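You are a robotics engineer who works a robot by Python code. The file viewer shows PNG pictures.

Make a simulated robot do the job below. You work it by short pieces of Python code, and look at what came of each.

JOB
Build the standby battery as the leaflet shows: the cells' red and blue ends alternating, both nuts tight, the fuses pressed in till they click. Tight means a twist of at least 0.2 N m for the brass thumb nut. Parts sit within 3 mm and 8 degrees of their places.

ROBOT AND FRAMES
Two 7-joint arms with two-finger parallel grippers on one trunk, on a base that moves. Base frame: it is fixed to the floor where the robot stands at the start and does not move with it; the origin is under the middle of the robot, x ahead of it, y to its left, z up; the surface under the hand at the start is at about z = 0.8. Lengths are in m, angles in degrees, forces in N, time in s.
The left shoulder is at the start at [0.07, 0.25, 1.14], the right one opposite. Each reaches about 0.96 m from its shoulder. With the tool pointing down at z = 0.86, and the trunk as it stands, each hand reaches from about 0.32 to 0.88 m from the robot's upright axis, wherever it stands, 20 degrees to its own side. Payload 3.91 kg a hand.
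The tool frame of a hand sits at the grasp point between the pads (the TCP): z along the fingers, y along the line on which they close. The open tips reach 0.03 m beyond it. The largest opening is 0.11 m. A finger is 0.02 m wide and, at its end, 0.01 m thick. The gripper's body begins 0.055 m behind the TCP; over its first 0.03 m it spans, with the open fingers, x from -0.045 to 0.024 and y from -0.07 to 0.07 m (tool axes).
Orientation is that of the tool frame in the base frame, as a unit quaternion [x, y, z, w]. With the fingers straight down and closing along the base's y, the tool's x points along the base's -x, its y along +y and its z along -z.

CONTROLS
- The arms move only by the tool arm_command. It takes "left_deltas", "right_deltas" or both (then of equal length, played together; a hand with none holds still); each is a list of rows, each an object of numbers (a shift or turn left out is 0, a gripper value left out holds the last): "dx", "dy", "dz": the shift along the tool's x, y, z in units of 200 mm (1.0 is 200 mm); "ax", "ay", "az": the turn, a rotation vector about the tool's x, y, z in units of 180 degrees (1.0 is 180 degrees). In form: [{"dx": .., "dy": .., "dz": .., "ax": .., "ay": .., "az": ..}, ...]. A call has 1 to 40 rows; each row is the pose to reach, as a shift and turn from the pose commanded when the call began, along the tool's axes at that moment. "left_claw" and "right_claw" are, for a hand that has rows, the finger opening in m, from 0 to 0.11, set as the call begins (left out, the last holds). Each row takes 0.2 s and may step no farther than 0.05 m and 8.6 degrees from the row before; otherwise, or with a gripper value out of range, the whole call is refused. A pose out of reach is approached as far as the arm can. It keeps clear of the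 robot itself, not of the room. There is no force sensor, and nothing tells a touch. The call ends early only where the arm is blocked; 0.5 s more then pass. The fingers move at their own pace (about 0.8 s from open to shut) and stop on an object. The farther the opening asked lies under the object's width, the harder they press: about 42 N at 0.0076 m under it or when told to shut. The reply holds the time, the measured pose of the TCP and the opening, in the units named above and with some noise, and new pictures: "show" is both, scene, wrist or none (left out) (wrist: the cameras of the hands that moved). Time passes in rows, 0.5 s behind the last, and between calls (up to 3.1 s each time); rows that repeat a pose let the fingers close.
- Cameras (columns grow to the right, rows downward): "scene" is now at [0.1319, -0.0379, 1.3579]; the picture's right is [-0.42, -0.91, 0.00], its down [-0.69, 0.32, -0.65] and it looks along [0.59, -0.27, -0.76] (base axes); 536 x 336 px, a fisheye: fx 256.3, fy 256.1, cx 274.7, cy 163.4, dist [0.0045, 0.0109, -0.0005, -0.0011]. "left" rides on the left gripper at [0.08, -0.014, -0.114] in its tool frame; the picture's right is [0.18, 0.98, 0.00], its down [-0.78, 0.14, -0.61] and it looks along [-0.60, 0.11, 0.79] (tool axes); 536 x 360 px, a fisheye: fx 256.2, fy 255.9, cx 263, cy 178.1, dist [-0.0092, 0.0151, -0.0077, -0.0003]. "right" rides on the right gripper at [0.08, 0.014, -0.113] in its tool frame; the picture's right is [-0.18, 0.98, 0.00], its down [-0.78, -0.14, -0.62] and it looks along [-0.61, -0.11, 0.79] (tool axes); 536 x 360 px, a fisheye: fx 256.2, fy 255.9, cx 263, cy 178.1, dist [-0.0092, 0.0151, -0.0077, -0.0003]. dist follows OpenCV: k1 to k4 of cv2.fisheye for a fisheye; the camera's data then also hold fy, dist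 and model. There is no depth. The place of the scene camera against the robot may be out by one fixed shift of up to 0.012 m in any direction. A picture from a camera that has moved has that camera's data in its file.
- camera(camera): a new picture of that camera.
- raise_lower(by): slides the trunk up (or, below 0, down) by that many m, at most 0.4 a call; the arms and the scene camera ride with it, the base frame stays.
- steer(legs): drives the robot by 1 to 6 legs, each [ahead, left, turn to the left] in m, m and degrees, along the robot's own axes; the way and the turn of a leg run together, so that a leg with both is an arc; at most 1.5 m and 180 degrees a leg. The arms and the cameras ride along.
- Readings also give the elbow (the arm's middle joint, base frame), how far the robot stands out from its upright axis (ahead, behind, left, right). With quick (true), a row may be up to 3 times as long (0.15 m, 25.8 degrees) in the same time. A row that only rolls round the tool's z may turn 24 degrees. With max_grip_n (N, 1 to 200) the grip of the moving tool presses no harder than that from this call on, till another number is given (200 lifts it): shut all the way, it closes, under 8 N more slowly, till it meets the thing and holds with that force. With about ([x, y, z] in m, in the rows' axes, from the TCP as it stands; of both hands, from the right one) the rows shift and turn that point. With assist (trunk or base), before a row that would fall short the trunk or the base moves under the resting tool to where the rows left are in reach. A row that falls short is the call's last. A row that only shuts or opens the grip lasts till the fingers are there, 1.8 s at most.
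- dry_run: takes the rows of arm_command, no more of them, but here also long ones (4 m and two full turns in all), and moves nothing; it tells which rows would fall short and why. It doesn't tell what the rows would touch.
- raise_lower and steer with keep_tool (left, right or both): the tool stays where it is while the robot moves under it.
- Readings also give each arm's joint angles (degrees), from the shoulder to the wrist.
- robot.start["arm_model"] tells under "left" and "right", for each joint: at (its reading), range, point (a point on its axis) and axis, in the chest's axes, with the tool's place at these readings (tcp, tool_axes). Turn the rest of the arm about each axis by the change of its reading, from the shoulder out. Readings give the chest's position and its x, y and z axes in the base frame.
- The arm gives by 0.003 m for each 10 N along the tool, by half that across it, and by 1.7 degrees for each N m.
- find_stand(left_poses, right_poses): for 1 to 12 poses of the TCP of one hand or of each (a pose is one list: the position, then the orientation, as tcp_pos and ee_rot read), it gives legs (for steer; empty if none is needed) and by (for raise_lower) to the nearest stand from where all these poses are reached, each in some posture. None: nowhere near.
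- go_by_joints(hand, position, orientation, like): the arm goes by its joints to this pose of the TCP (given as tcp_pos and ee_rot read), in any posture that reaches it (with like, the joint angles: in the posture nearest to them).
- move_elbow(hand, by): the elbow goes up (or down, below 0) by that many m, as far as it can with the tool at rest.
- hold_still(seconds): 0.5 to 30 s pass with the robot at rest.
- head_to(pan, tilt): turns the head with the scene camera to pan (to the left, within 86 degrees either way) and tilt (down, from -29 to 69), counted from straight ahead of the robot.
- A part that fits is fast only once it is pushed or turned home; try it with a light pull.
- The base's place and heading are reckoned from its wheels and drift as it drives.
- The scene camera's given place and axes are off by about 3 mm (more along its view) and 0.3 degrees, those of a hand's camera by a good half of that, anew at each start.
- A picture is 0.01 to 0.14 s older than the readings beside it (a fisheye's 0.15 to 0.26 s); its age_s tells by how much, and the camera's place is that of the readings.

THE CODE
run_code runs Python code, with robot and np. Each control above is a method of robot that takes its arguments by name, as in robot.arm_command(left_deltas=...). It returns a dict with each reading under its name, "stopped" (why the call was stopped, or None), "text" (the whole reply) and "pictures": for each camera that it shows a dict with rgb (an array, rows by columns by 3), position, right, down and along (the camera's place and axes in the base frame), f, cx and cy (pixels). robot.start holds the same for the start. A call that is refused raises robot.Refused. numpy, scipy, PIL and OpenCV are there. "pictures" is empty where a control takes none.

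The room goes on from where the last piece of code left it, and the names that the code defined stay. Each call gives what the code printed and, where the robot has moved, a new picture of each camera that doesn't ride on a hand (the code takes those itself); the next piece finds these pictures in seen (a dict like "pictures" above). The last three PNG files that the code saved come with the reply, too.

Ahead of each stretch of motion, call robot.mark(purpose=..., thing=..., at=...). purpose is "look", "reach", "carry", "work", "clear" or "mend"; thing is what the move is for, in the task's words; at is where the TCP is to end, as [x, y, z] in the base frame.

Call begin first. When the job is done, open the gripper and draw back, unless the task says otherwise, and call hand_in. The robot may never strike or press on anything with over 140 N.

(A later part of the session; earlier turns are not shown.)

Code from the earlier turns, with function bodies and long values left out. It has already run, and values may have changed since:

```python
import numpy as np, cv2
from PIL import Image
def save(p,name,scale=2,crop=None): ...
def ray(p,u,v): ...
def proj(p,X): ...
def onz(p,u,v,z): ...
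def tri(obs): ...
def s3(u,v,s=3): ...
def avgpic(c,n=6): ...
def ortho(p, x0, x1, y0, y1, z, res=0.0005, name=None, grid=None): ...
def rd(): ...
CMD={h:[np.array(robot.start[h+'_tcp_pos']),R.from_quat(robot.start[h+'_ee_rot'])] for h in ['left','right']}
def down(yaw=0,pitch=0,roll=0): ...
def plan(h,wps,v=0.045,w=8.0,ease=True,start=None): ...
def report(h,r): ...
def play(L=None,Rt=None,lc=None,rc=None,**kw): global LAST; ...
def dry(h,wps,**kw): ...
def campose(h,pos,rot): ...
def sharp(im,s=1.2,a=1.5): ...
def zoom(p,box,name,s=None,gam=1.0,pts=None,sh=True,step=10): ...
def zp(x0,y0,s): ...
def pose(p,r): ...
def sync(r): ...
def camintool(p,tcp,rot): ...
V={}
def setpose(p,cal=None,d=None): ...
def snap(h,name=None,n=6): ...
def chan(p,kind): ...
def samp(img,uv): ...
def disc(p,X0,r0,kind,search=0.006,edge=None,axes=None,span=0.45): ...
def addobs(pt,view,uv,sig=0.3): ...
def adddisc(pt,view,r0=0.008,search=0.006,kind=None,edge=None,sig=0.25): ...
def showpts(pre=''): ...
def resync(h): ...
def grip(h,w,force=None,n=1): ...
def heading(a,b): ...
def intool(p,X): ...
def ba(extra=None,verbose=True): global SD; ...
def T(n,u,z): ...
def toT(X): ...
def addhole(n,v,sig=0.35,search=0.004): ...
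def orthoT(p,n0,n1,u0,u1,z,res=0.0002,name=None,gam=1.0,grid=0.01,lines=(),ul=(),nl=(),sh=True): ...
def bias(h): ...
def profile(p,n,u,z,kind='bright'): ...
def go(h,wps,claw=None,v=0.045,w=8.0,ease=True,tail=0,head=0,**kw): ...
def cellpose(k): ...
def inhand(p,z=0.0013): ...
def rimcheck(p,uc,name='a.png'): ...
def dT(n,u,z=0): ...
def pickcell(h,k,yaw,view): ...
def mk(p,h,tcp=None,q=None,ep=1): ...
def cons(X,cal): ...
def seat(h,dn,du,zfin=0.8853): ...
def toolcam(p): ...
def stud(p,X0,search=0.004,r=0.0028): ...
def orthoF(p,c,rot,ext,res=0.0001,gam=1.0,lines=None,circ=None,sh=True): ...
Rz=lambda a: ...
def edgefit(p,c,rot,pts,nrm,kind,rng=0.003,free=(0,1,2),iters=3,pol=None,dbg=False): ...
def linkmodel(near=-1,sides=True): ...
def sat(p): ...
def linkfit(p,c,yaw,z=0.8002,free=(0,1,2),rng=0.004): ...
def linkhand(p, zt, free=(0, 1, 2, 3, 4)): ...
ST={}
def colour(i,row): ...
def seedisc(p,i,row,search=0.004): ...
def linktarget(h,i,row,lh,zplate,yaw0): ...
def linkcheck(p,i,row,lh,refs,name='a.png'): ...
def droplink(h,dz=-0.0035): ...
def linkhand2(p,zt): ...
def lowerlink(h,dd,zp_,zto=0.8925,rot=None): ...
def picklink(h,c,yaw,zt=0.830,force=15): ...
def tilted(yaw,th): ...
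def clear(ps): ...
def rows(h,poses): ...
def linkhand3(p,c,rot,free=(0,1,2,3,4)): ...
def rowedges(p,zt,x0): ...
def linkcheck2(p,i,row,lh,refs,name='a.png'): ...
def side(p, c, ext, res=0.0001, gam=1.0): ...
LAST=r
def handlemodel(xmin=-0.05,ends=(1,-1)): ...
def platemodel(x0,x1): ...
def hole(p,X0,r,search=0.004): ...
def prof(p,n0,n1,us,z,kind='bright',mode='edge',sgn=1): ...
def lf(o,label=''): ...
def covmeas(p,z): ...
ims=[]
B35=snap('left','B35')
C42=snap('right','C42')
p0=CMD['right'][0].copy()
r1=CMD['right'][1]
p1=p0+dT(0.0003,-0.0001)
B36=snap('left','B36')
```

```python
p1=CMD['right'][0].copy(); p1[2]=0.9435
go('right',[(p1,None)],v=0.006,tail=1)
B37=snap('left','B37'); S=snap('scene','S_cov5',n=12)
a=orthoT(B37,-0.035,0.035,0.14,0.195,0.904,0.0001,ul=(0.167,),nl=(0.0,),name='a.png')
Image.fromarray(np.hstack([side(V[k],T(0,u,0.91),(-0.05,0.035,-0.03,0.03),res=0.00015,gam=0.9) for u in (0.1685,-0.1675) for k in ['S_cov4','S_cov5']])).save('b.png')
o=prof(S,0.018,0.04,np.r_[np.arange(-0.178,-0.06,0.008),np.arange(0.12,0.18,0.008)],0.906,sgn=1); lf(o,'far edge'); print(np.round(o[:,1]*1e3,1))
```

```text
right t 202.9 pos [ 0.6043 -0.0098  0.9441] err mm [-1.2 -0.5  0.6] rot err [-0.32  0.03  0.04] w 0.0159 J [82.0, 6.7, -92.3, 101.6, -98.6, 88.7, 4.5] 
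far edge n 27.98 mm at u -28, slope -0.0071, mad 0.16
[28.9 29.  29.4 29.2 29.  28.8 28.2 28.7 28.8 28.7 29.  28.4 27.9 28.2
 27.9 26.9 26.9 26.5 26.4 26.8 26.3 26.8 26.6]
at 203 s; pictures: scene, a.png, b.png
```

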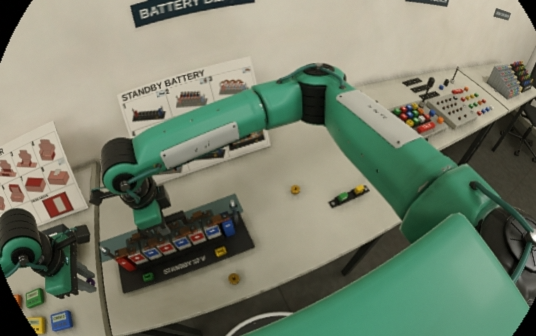

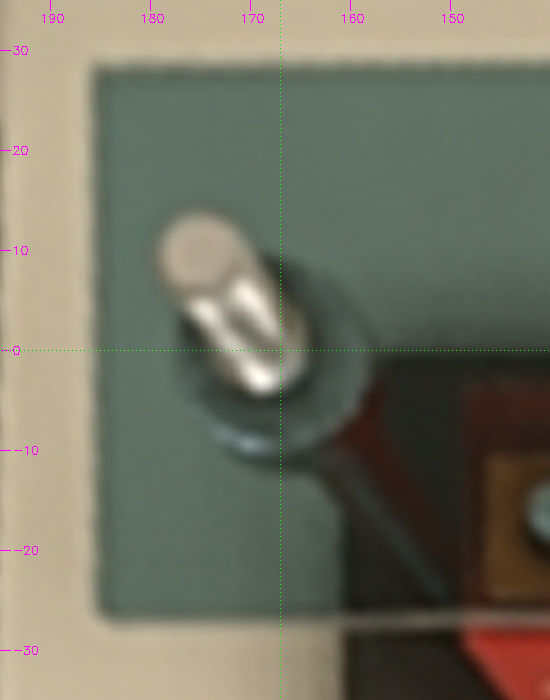

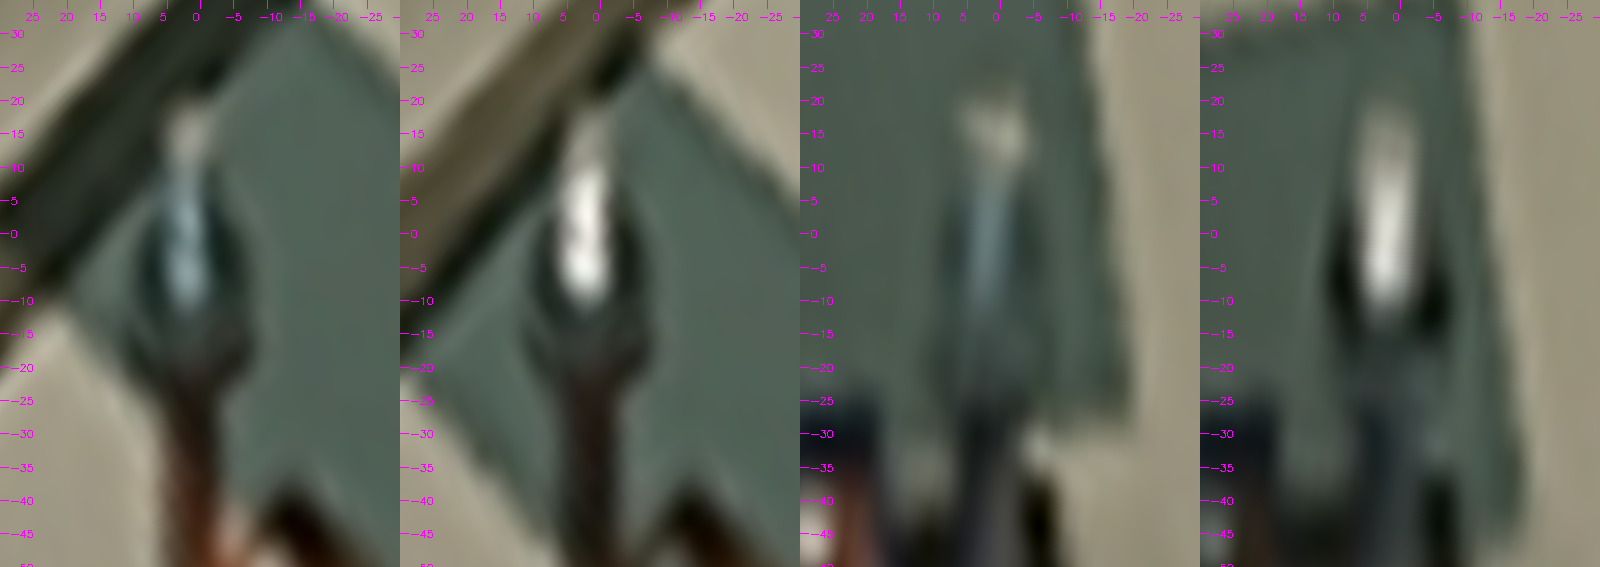

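```python
p1=CMD['right'][0].copy(); p1[2]=0.941
go('right',[(p1,None)],v=0.003,ease=False,tail=1)
B38=snap('left','B38'); S=snap('scene','S_cov6',n=12)
a=orthoT(B38,-0.035,0.035,0.14,0.195,0.904,0.0001,ul=(0.167,),nl=(0.0,),name='a.png')
o=prof(S,0.018,0.04,np.r_[np.arange(-0.178,-0.06,0.008),np.arange(0.12,0.18,0.008)],0.906,sgn=1); lf(o,'far edge'); print(np.round(o[:,1]*1e3,1))
for p in (B37,B38):
    o=prof(p,0.022,0.035,np.arange(0.135,0.18,0.004),0.906,sgn=1); lf(o,'L far edge')
for k,p in V.items():
    X=np.array([0.492,-0.588,0.807]); uv=proj(p,X)
    if 0<uv[0]<536 and 0<uv[1]<230: print(k,np.round(uv),np.round(np.linalg.norm(X-p['position']),3))
```

```text
right t 203.4 pos [ 0.6043 -0.0102  0.9441] err mm [-1.2 -0.9  3.1] rot err [-0.32  0.03  0.04] w 0.0159 J [82.0, 6.7, -92.3, 101.5, -98.6, 88.6, 4.5] 
far edge n 27.82 mm at u -28, slope -0.0072, mad 0.23
[29.3 28.8 29.3 29.5 28.7 28.6 28.4 28.5 28.9 28.8 28.8 28.9 27.9 28.
 28.1 26.9 26.7 26.4 26.3 26.6 25.9 26.7 26.4]
L far edge n 27.64 mm at u 157, slope -0.0064, mad 0.04
L far edge n 27.69 mm at u 157, slope -0.0068, mad 0.02
L0 [ 3. 55.] 0.676
R0 [166. 147.] 0.463
S1 [383. 141.] 0.849
R2 [207. 114.] 0.412
S2 [372. 160.] 0.774
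S3 [371. 160.] 0.777
C5 [474. 168.] 0.439
C6 [496. 194.] 0.41
C8 [207. 191.] 0.331
S4 [372. 159.] 0.773
C9 [197. 226.] 0.29
S5 [371. 160.] 0.776
S6 [372. 160.] 0.778
C35 [343. 202.] 0.434
S_cov1 [366. 174.] 0.825
S_cov2 [366. 174.] 0.824
S_cov3 [366. 174.] 0.825
S_cov4 [366. 174.] 0.825
S_cov5 [366. 174.] 0.825
S_cov6 [366. 174.] 0.825
at 203 s; pictures: scene, a.png
```

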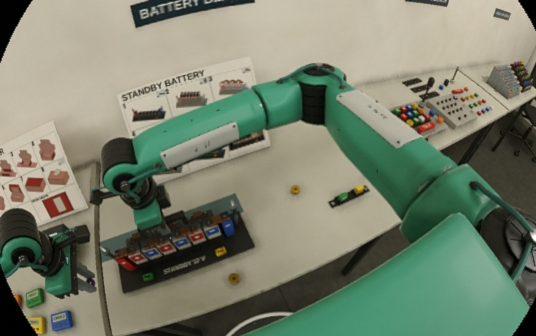

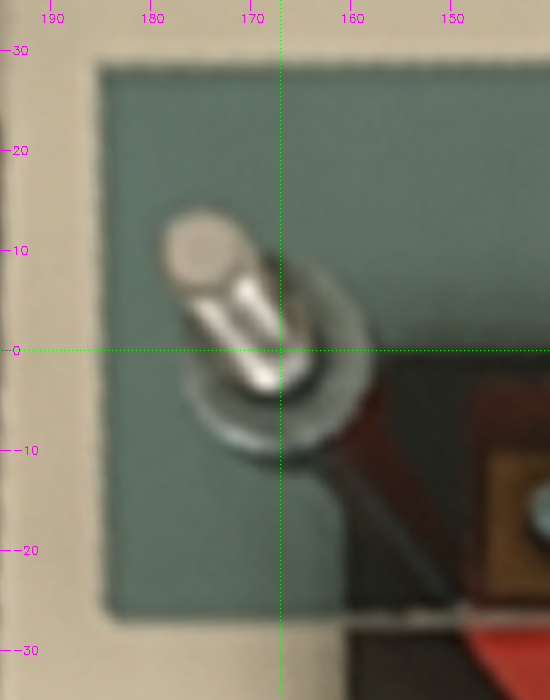

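```python
ims=[]
for k in ['R2','C5','C6','C8','C9','C35']:
    p=V[k]
    X,r,e=disc(p,np.array([0.492,-0.588,0.805]),0.0105,'purple',0.012)
    print(k,np.round(X,4),round(r*1e3,1))
    ims.append(orthoF(p,[0.492,-0.588,0.805],Rz(-10),(-0.06,0.04,-0.04,0.16),0.0004))
Image.fromarray(np.vstack([np.hstack(ims[:3]),np.hstack(ims[3:])])).save('a.png')
for p in (B37,B38):
    X,r,e=disc(p,T(0,0.167,0.925),0.0035,'bright',0.002); print(toT(X),r,e)
print(CMD['left'][0], LAST.keys())
```

```text
R2 [ 0.494 -0.592  0.805] 10.9
C5 [ 0.4945 -0.5936  0.805 ] 10.6
C6 [ 0.4957 -0.5933  0.805 ] 10.7
C8 [ 0.4958 -0.5898  0.805 ] 12.2
C9 [ 0.5001 -0.5813  0.805 ] 10.9
C35 [ 0.5026 -0.5917  0.805 ] 6.7
[4.61350548e-05 1.67855819e-01 9.25000000e-01] 0.003416381555807203 0.0001381143930175954
[5.15898908e-04 1.67880666e-01 9.25000000e-01] 0.0031084769153509957 0.00012228487554746294
[0.5548245  0.20030384 0.962     ] dict_keys(['stopped', 'text', 'time_s', 'left_tcp_pos', 'left_ee_rot', 'left_width', 'left_joint angles', 'left_elbow', 'right_tcp_pos', 'right_ee_rot', 'right_width', 'right_joint angles', 'right_elbow', "right joints allow a turn about the tool's z of", 'trunk travel left (down, up)', 'robot x, y, heading', 'stands out', 'chest position', 'chest axes', 'head pan, tilt', 'pictures'])
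at 203 s; pictures: a.png
```

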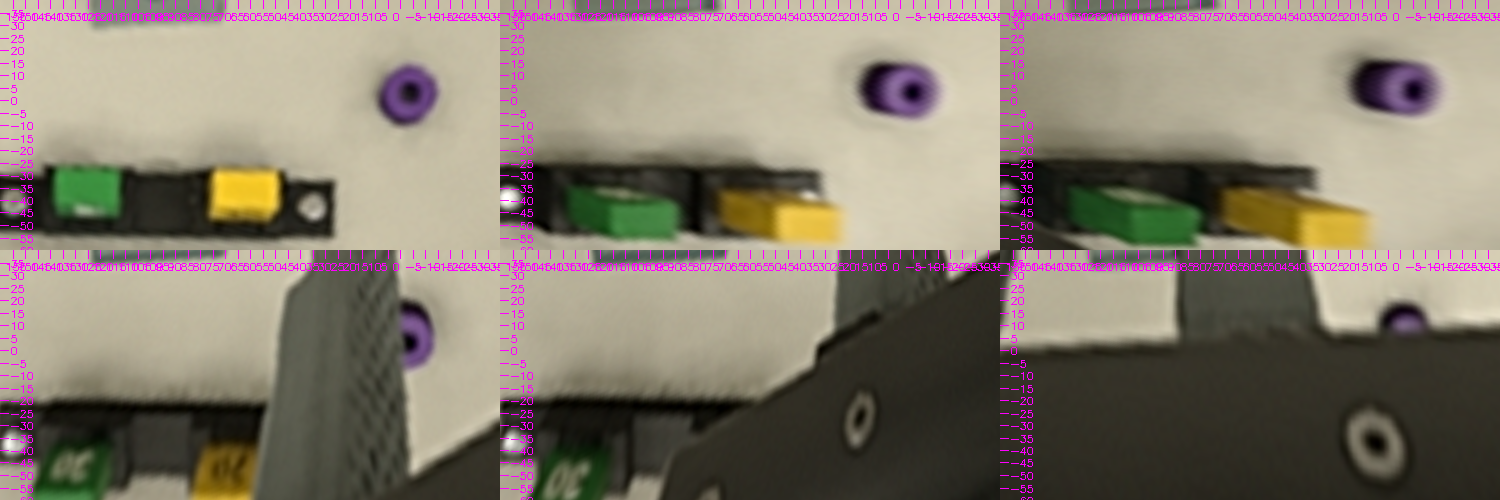

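```python
SP2=np.array([0.495,-0.592,0.807])
rR=down(-100)
p0=CMD['right'][0].copy(); r0=CMD['right'][1]
a=p0.copy(); a[2]=0.9435
robot.mark(purpose='clear',thing='clear cover',at=[float(a[0]),float(a[1]),0.99])
wpsR=[(a+[0,0,0.05],rR,0.025),(T(-0.01,-0.20,0.995),rR),(SP2+[0.005,0.03,0.085],rR),(SP2+[0,0,0.058],rR,0.03)]
PR=[(a,r0)]*2+plan('right',wpsR,start=(a,r0))
rL=CMD['left'][1]
SPL=np.array([-0.00145,-0.00017,0.031])
POSTL=T(0.0003,0.1679,0.925)
hov=POSTL+[0,0,0.005]-rL.apply(SPL)
PL=[tuple(CMD['left'])]*9+plan('left',[(hov+dT(-0.03,0.005,0.004),rL),(hov,rL,0.02)],v=0.025)
print(len(PR),len(PL),hov)
print(dry('right',wpsR))
```

```text
20 15 [0.63283528 0.15248087 0.961     ]
18 every row is in reach
{'stopped': None, 'text': 'every row is in reach', 'every row is in reach': '', 'pictures': {}}
at 203 s; pictures: scene
```

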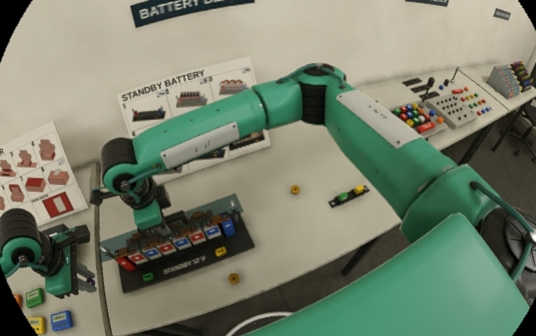

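```python
play(Rt=[(a,r0),(a,r0),(a+[0,0,0.012],r0),(a+[0,0,0.035],rR)],rc=0.04)
robot.mark(purpose='reach',thing='second purple spacer',at=[float(x) for x in SP2+[0,0,0.023]])
wpsR=[(T(0,-0.03,0.993),rR,0.03),(T(-0.01,-0.20,0.995),rR),(SP2+[0.005,0.03,0.085],rR),(SP2+[0,0,0.058],rR,0.03)]
PR=plan('right',wpsR); PR+=[PR[-1]]*2
PL=[tuple(CMD['left'])]*5+plan('left',[(hov+dT(-0.03,0.005,0.004),rL),(hov,rL,0.02)],v=0.025)
play(L=PL,Rt=PR)
B39=snap('left','B39'); C43=snap('right','C43')
save(B39,'a.png',2); save(C43,'b.png',2)
```

```text
right t 204.7 pos [ 0.605  -0.0106  0.9787] err mm [-0.5 -1.3  0.2] rot err [-0.24  0.1   0.02] w 0.0397 J [84.5, 6.7, -89.8, 102.3, -95.6, 90.9, 5.3] 
left t 209.1 pos [0.632  0.1527 0.961 ] err mm [-0.8  0.2 -0. ] rot err [-0.07  0.09  0.02] w 0.0208 J [85.7, 60.4, -95.0, 126.1, -96.7, 84.1, -23.5] 
right t 209.1 pos [ 0.4942 -0.5925  0.8664] err mm [-0.8 -0.5  1.4] rot err [ 0.16 -0.01 -0.07] w 0.0397 J [71.5, 83.2, -93.7, 109.6, -100.0, 69.9, -62.0]
at 209 s; pictures: scene, a.png, b.png
```

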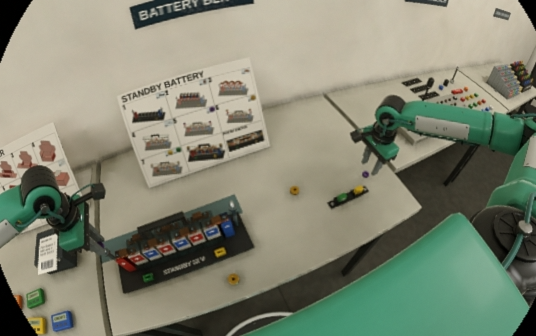

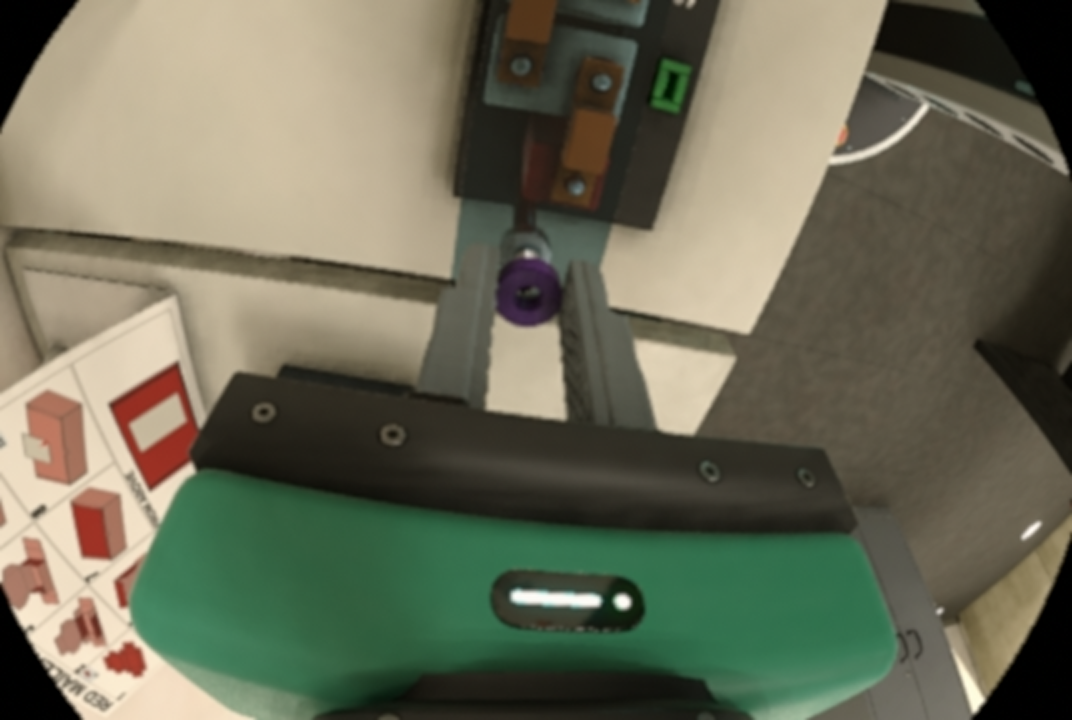

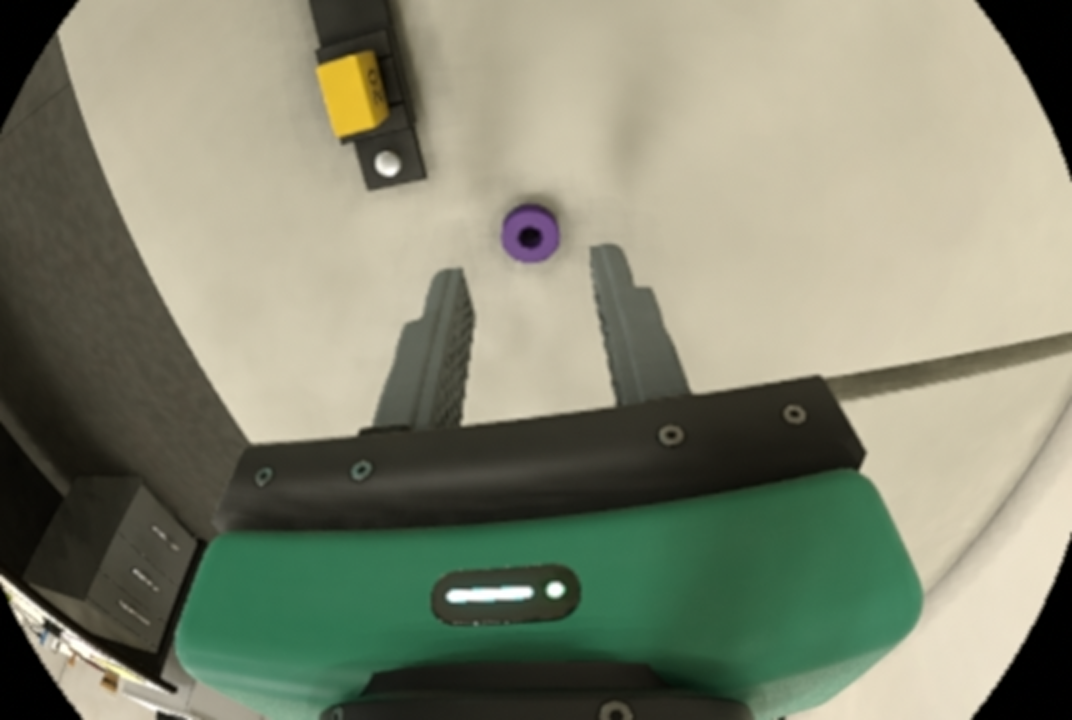

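```python
X,r,e=hole(C43,SP2,0.00435); print('sp2',X,r,e,intool(C43,X))
X2,r,e=disc(C43,X,0.0105,'purple',0.002); print(X2,r,e)
SP2m=X
p=B39
a1=orthoT(p,-0.02,0.02,0.145,0.19,0.902,0.00008,gam=0.7,ul=(0.1679,),nl=(0.0003,))
a2=orthoT(p,-0.02,0.02,0.145,0.19,0.906,0.00008,gam=0.7,ul=(0.1679,),nl=(0.0003,))
a3=orthoT(p,-0.02,0.02,0.145,0.19,0.938,0.00008,gam=0.6,ul=(0.1679,),nl=(0.0003,))
Image.fromarray(np.hstack([a1,a2,a3])).save('a.png')
for k in [(0,-1),(1,-1),(1,1)]:
    X,r,e=stud(p,T(*ST[k],0.8945)); print(k,np.round((toT(X)[:2])*1e3,2))
for q in (B37,B38,B36):
    X,r,e=stud(q,T(*ST[(0,-1)],0.8945)); print(np.round((toT(X)[:2])*1e3,2))
X,r,e=hole(p,p['tcp']+p['rot'].apply([-0.00145,-0.00017,0.023]),0.00435,0.001); print(toT(X),intool(p,X),r,e)
X,r,e=disc(p,p['tcp']+p['rot'].apply([-0.00145,-0.00017,0.027]),0.0105,'purple',0.001); print(toT(X),intool(p,X),r,e)
```

```text
sp2 [ 0.49559466 -0.58947755  0.807     ] 0.0043485916167992295 6.426269651224658e-05 [0.00305222 0.00085968 0.05940863]
[ 0.49582764 -0.58889176  0.807     ] 0.011064373627309871 0.0002342143434609133
(0, -1) [-14.37 143.16]
(1, -1) [-14.18 102.78]
(1, 1) [ 13.85 102.84]
[-13.22 140.61]
[-13.05 140.38]
[-12.95 140.57]
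[-0.00108225  0.16887685  0.93799761] [-0.00239146  0.00032113  0.02299919] 0.0036318792666195842 0.00042840708063577
[-0.00113075  0.16976941  0.93399761] [-0.00329016  0.00036414  0.02699787] 0.011021016485651921 0.0002731930246789114
at 209 s; pictures: a.png
```

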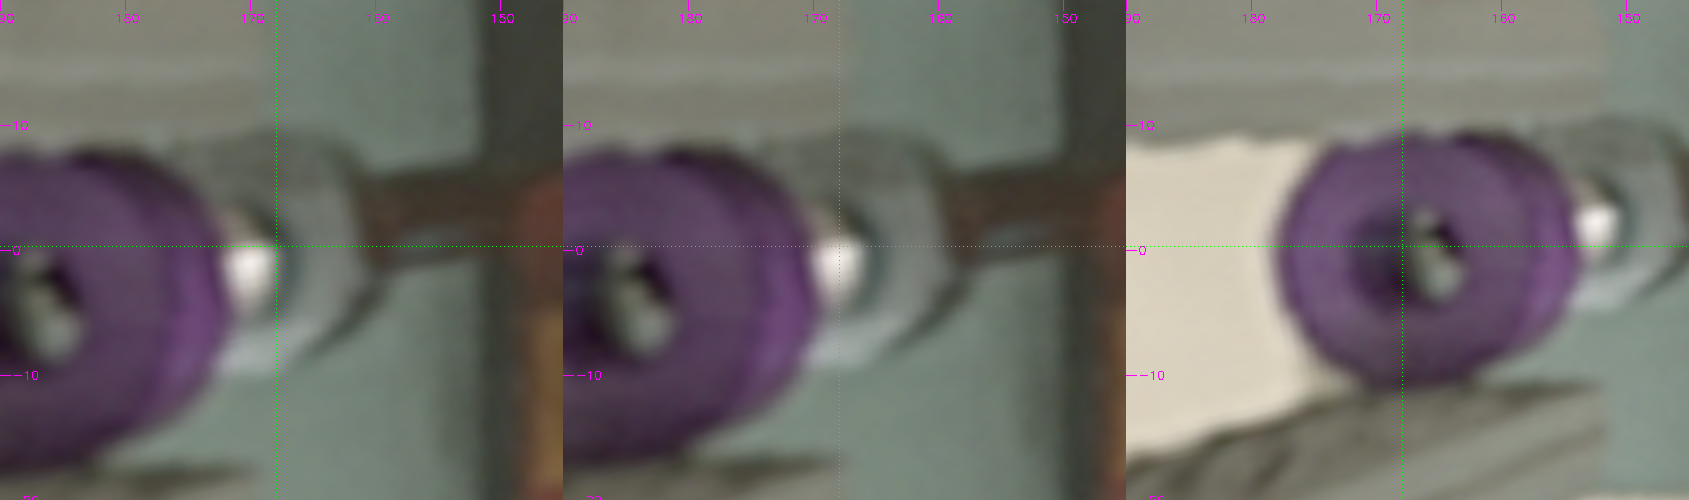

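```python
robot.mark(purpose='carry',thing='first purple spacer',at=[float(x) for x in CMD['left'][0]+dT(0.0001,0.0027,-0.024)])
pl=CMD['left'][0]+dT(0.0001,0.0027,-0.002)
PL=plan('left',[(pl,rL,0.003),(pl+[0,0,-0.006],rL,0.003)])
pr=CMD['right'][0]+rR.apply([0.00305,0.00086,0]); pr[2]=0.8298
PR=plan('right',[(pr+[0,0,0.018],rR,0.015),(pr,rR,0.01)])
print(len(PL),len(PR))
n=max(len(PL),len(PR))+1
play(L=PL+[PL[-1]]*(n-len(PL)),Rt=PR)
B40=snap('left','B40'); C44=snap('right','C44')
p=B40
a1=orthoT(p,-0.02,0.02,0.145,0.19,0.902,0.00008,gam=0.7,ul=(0.1705,),nl=(-0.0006,))
a3=orthoT(p,-0.02,0.02,0.145,0.19,p['tcp'][2]-0.023,0.00008,gam=0.6,ul=(0.1705,),nl=(-0.0006,))
Image.fromarray(np.hstack([a1,a3])).save('a.png')
X,r,e=hole(C44,SP2m,0.00435); print('sp2',X,r,e,intool(C44,X))
```

```text
5 5
left t 210.4 pos [0.6335 0.1543 0.954 ] err mm [ 0.1 -0.8  1. ] rot err [-0.24  0.1   0.02] w 0.0208 J [84.9, 60.7, -95.3, 125.7, -97.6, 83.4, -24.0] 
right t 210.4 pos [ 0.4948 -0.5887  0.8301] err mm [-1.6  0.4  0.3] rot err [ 0.18  0.15 -0.07] w 0.0397 J [68.3, 80.9, -95.0, 107.3, -102.0, 65.9, -61.0] 
sp2 [ 0.4944431  -0.58898088  0.807     ] 0.0043926782894497494 8.648077977083286e-05 [-0.00039832 -0.00023146  0.02309987]
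at 210 s; pictures: scene, a.png
```

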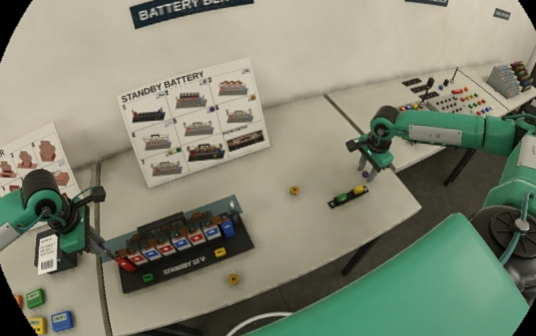

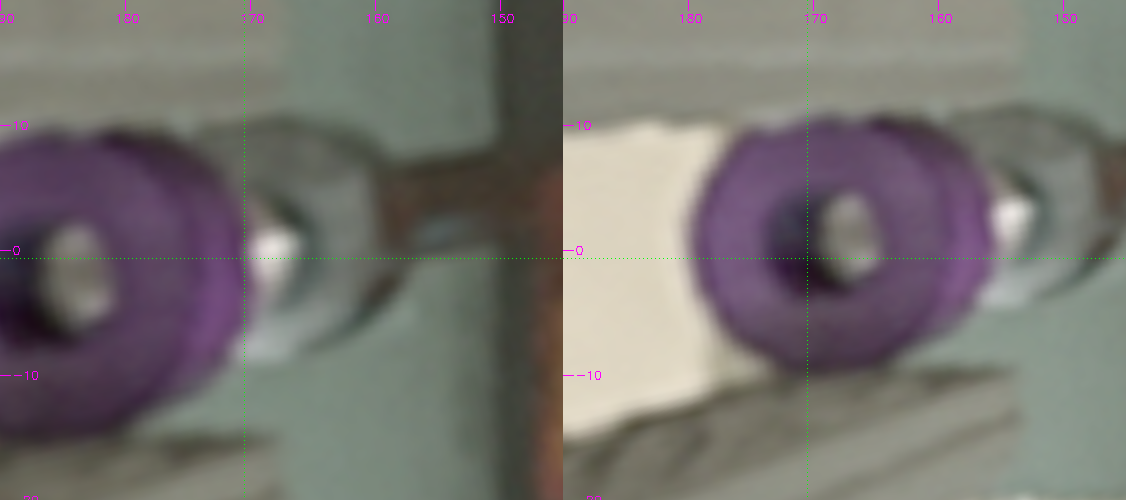

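```python
pl=CMD['left'][0].copy(); pl[2]=0.9365
robot.mark(purpose='carry',thing='first purple spacer',at=[float(x) for x in pl])
PL=plan('left',[(pl,rL,0.004)])
play(L=PL+[PL[-1]],Rt=[tuple(CMD['right'])],rc=0.0,max_grip_n=15)
B41=snap('left','B41'); C45=snap('right','C45')
p=B41
a1=orthoT(p,-0.02,0.02,0.145,0.19,0.914,0.00008,gam=0.7,ul=(0.1695,),nl=(0,))
c=C45['tcp']+C45['rot'].apply([0,0,0.023])
a2=orthoT(C45,toT(c)[0]-0.02,toT(c)[0]+0.02,toT(c)[1]-0.02,toT(c)[1]+0.02,0.807,0.00008,gam=0.7)
Image.fromarray(np.hstack([a1,a2[:a1.shape[0]]])).save('a.png')
X,r,e=hole(C45,SP2m,0.00435); print('sp2',X,r,e,intool(C45,X))
```

```text
left t 212.3 pos [0.6333 0.1545 0.9404] err mm [-0.1 -0.6  3.9] rot err [0.   0.   0.02] w 0.0208 J [83.5, 60.3, -95.9, 125.3, -99.4, 82.4, -23.8] 
right t 212.3 pos [ 0.4953 -0.5899  0.8305] err mm [-1.1 -0.8  0.7] rot err [ 0.25  0.06 -0.07] w 0.0199 J [68.2, 80.9, -95.0, 107.2, -101.9, 65.8, -61.2] 
sp2 [ 0.49513613 -0.59075024  0.807     ] 0.004497709576319746 8.56147101812644e-05 [-9.62241625e-04  2.91347885e-05  2.34962339e-02]
at 212 s; pictures: scene, a.png
```

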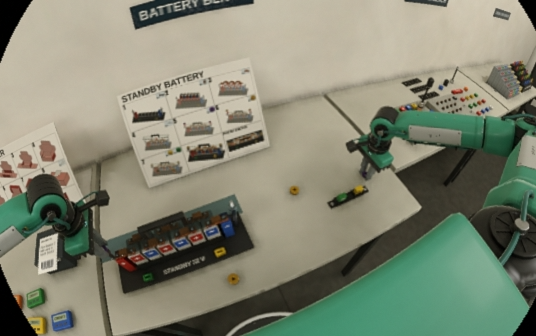

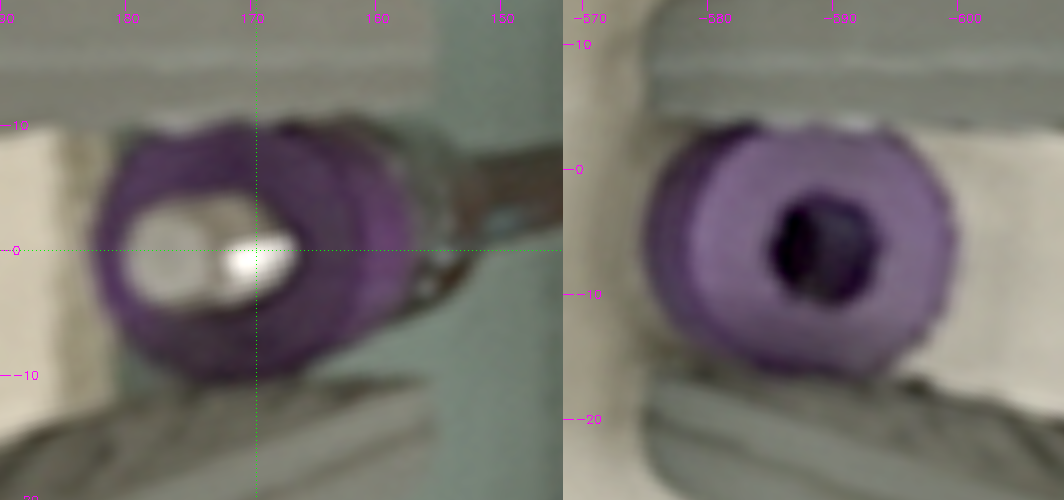

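```python
S=snap('scene','S_sp1',n=12)
o=prof(S,0.018,0.04,np.r_[np.arange(-0.178,-0.06,0.008),np.arange(0.085,0.14,0.008)],0.906,sgn=1); lf(o,'far edge'); print(np.round(o[:,1]*1e3,1))
o=prof(V['S_cov6'],0.018,0.04,np.r_[np.arange(-0.178,-0.06,0.008),np.arange(0.085,0.14,0.008)],0.906,sgn=1); lf(o,'far edge'); print(np.round(o[:,1]*1e3,1))
Image.fromarray(np.hstack([side(V[k],T(0,u,0.91),(-0.05,0.035,-0.03,0.03),res=0.00015,gam=0.9) for u in (0.1685,-0.1675) for k in ['S_cov6','S_sp1']])).save('b.png')
zoom(B41,(215,85,315,175),'a.png',10,0.7)
ims=[orthoT(p,-0.04,0.04,0.13,0.195,0.906,0.00012,gam=0.7,nl=(-0.027,0.027)) for p in (B39,B40,B41)]
Image.fromarray(np.hstack(ims)).save('c.png')
```

```text
far edge n 27.87 mm at u -48, slope -0.0069, mad 0.24
[28.8 29.3 29.2 29.2 28.5 28.2 28.6 28.9 29.  29.  28.2 27.8 27.9 27.8
 28.1 27.  26.9 27.3 26.7 26.6 26.9 26.7]
far edge n 28.00 mm at u -48, slope -0.0067, mad 0.28
[29.3 28.8 29.3 29.5 28.7 28.6 28.4 28.5 28.9 28.8 28.8 28.9 27.9 28.
 28.1 26.6 27.  27.4 27.  26.6 27.1 26.8]
a.png origin 215 85 scale 10
at 212 s; pictures: b.png, a.png, c.png
```

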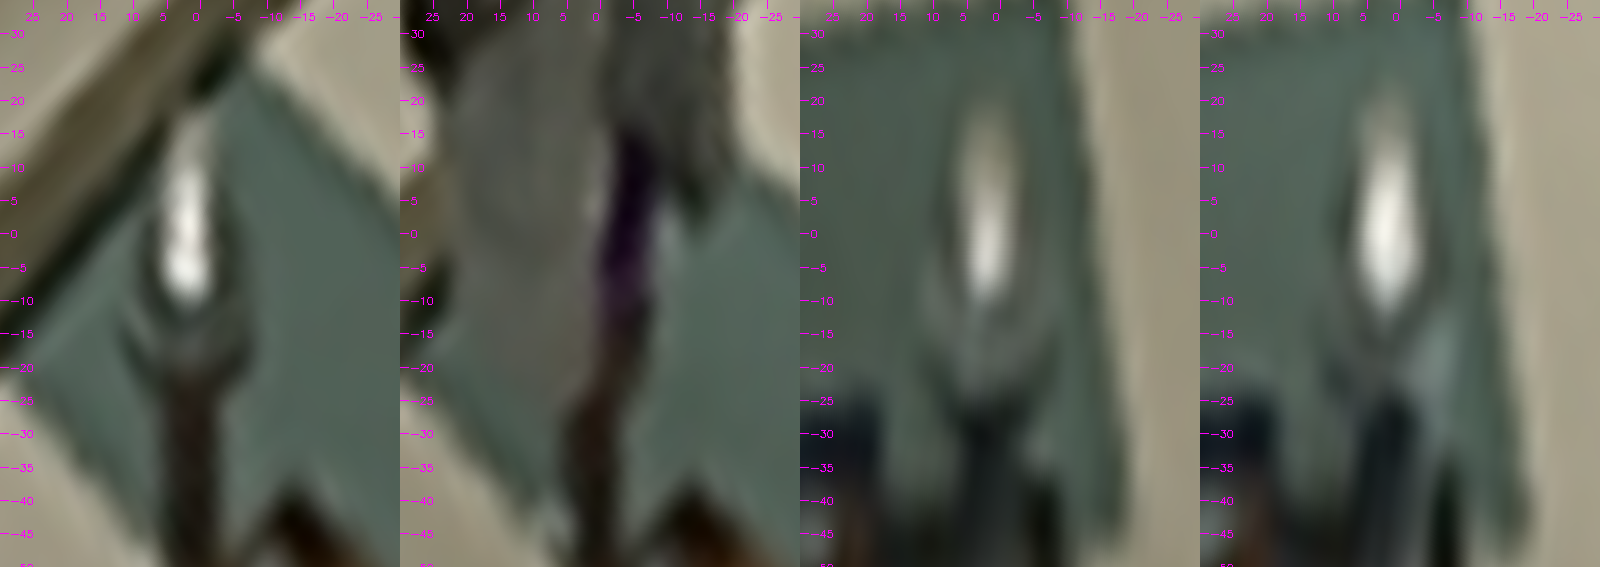

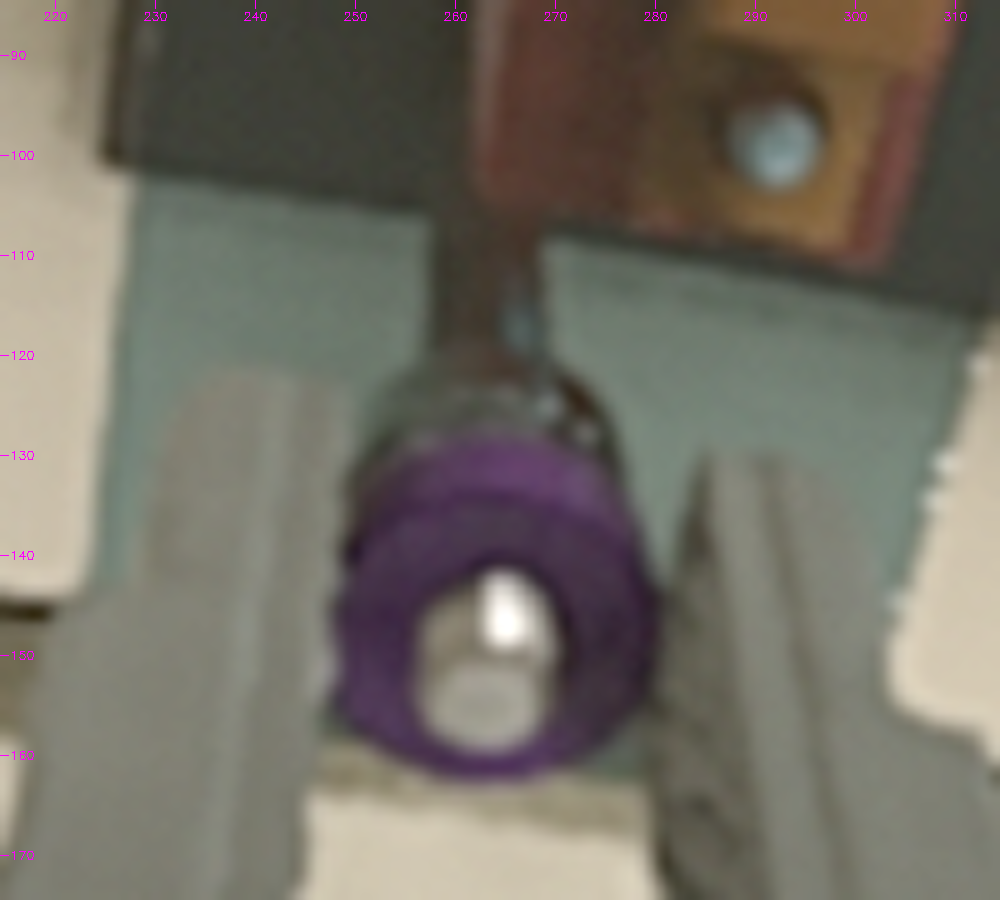

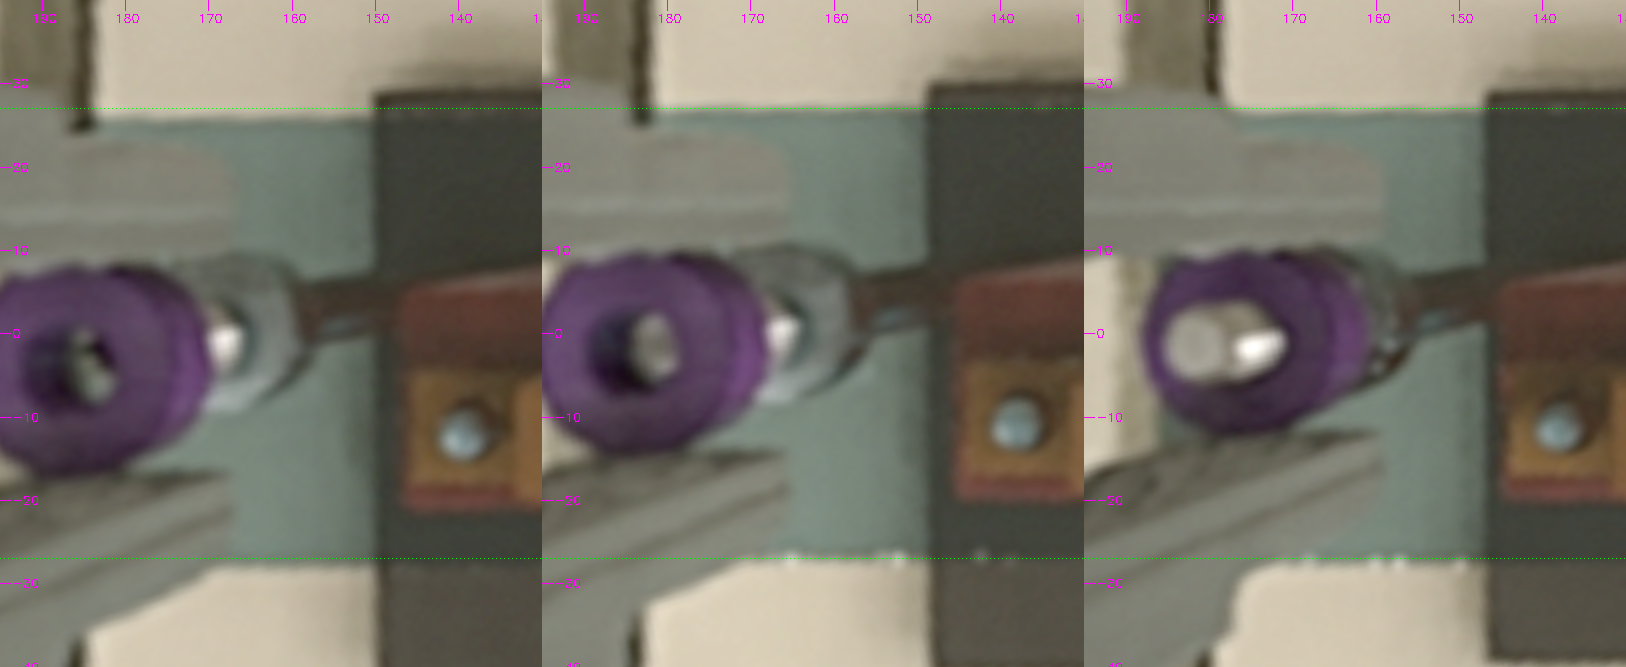

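```python
SPR=np.array([-0.00096,0.0,0.0315])
POSTR=T(0.0012,-0.1665,0.925)
hovR=POSTR+[0,0,0.008]-rR.apply(SPR)
robot.mark(purpose='carry',thing='second purple spacer',at=[float(x) for x in hovR])
pl=CMD['left'][0].copy(); pl[2]=0.9395
PL=[(pl,rL)]*3+plan('left',[(pl+[0,0,0.012],rL,0.01),(pl+dT(-0.02,0.02,0.035),rL,0.02)],start=(pl,rL))
pr=CMD['right'][0]
wps=[(pr+[0,0,0.04],rR,0.025),(hovR+dT(0,-0.2,-0.01),rR),(hovR+dT(0,-0.04,0.003),rR),(hovR,rR,0.02)]
PR=plan('right',wps); PR+=[PR[-1]]*2
print(len(PL),len(PR))
play(L=PL,Rt=PR,lc=0.04)
B42=snap('left','B42'); C46=snap('right','C46')
Image.fromarray(np.hstack([side(B42,T(-0.0003,0.1695,0.91),(-0.03,0.03,-0.025,0.025),res=0.0001,gam=0.7),orthoT(B42,-0.03,0.03,0.145,0.195,0.906,0.0001,gam=0.7)])).save('a.png')
save(C46,'b.png',2)
```

```text
8 16
left t 216.3 pos [0.6174 0.1783 0.9731] err mm [ 0.2  0.  -1.4] rot err [-0.15  0.18  0.02] w 0.0403 J [86.5, 65.4, -93.4, 129.7, -95.4, 85.8, -25.0] 
right t 216.3 pos [ 0.5753 -0.177   0.9641] err mm [-0.9 -2.3 -0.4] rot err [ 0.18  0.15 -0.07] w 0.0199 J [83.2, 31.9, -90.6, 119.4, -97.2, 89.1, -2.6]
at 216 s; pictures: scene, a.png, b.png
```

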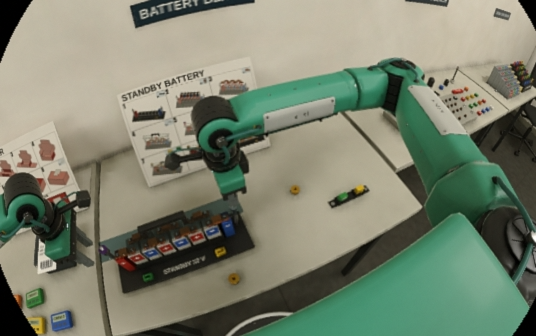

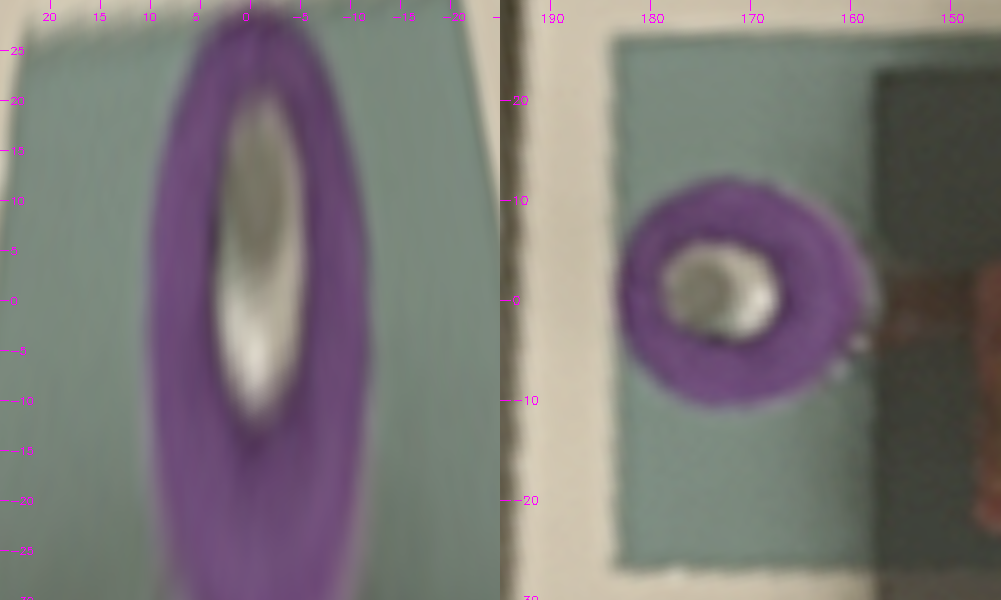

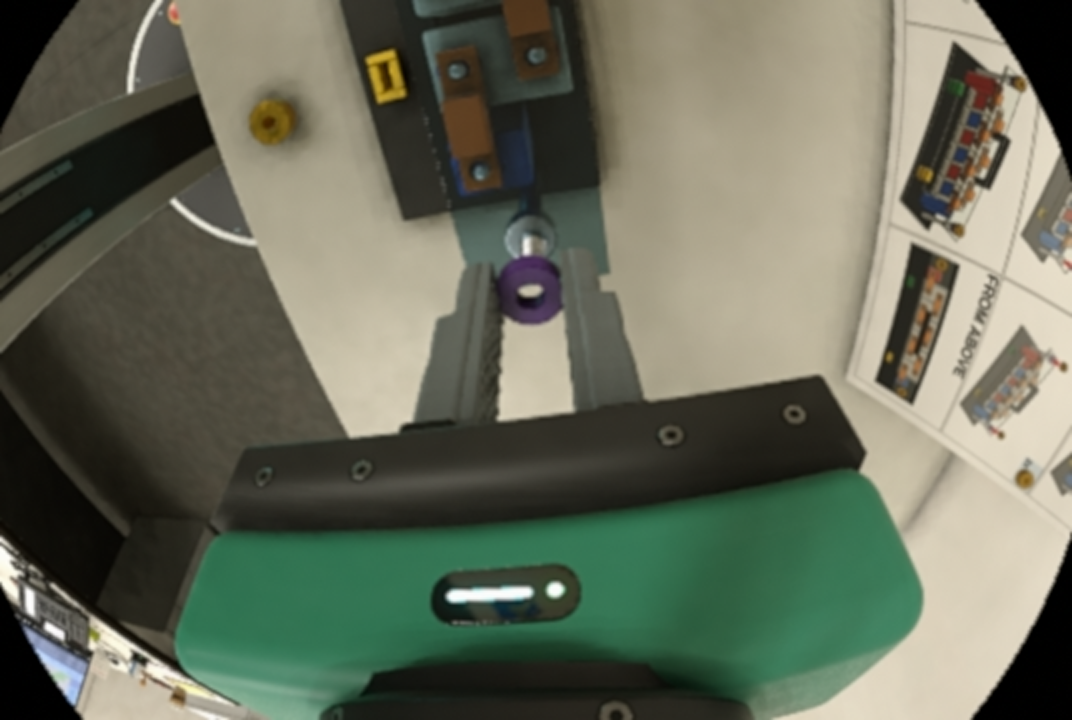

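```python
S=snap('scene','S_sp2',n=16)
Image.fromarray(np.hstack([side(V[k],T(0,0.1685,0.91),(-0.05,0.035,-0.03,0.03),res=0.00012,gam=0.8) for k in ['S6','S_cov6','S_sp2']])).save('a.png')
im=zoom(C46,(415,10,536,260),None,5,1.0); Image.fromarray(np.rot90(im,1)).save('b.png')
zoom(C46,(225,80,305,175),'c.png',10,0.7);
```

```text
None origin 415 10 scale 5
c.png origin 225 80 scale 10
at 216 s; pictures: a.png, b.png, c.png
```

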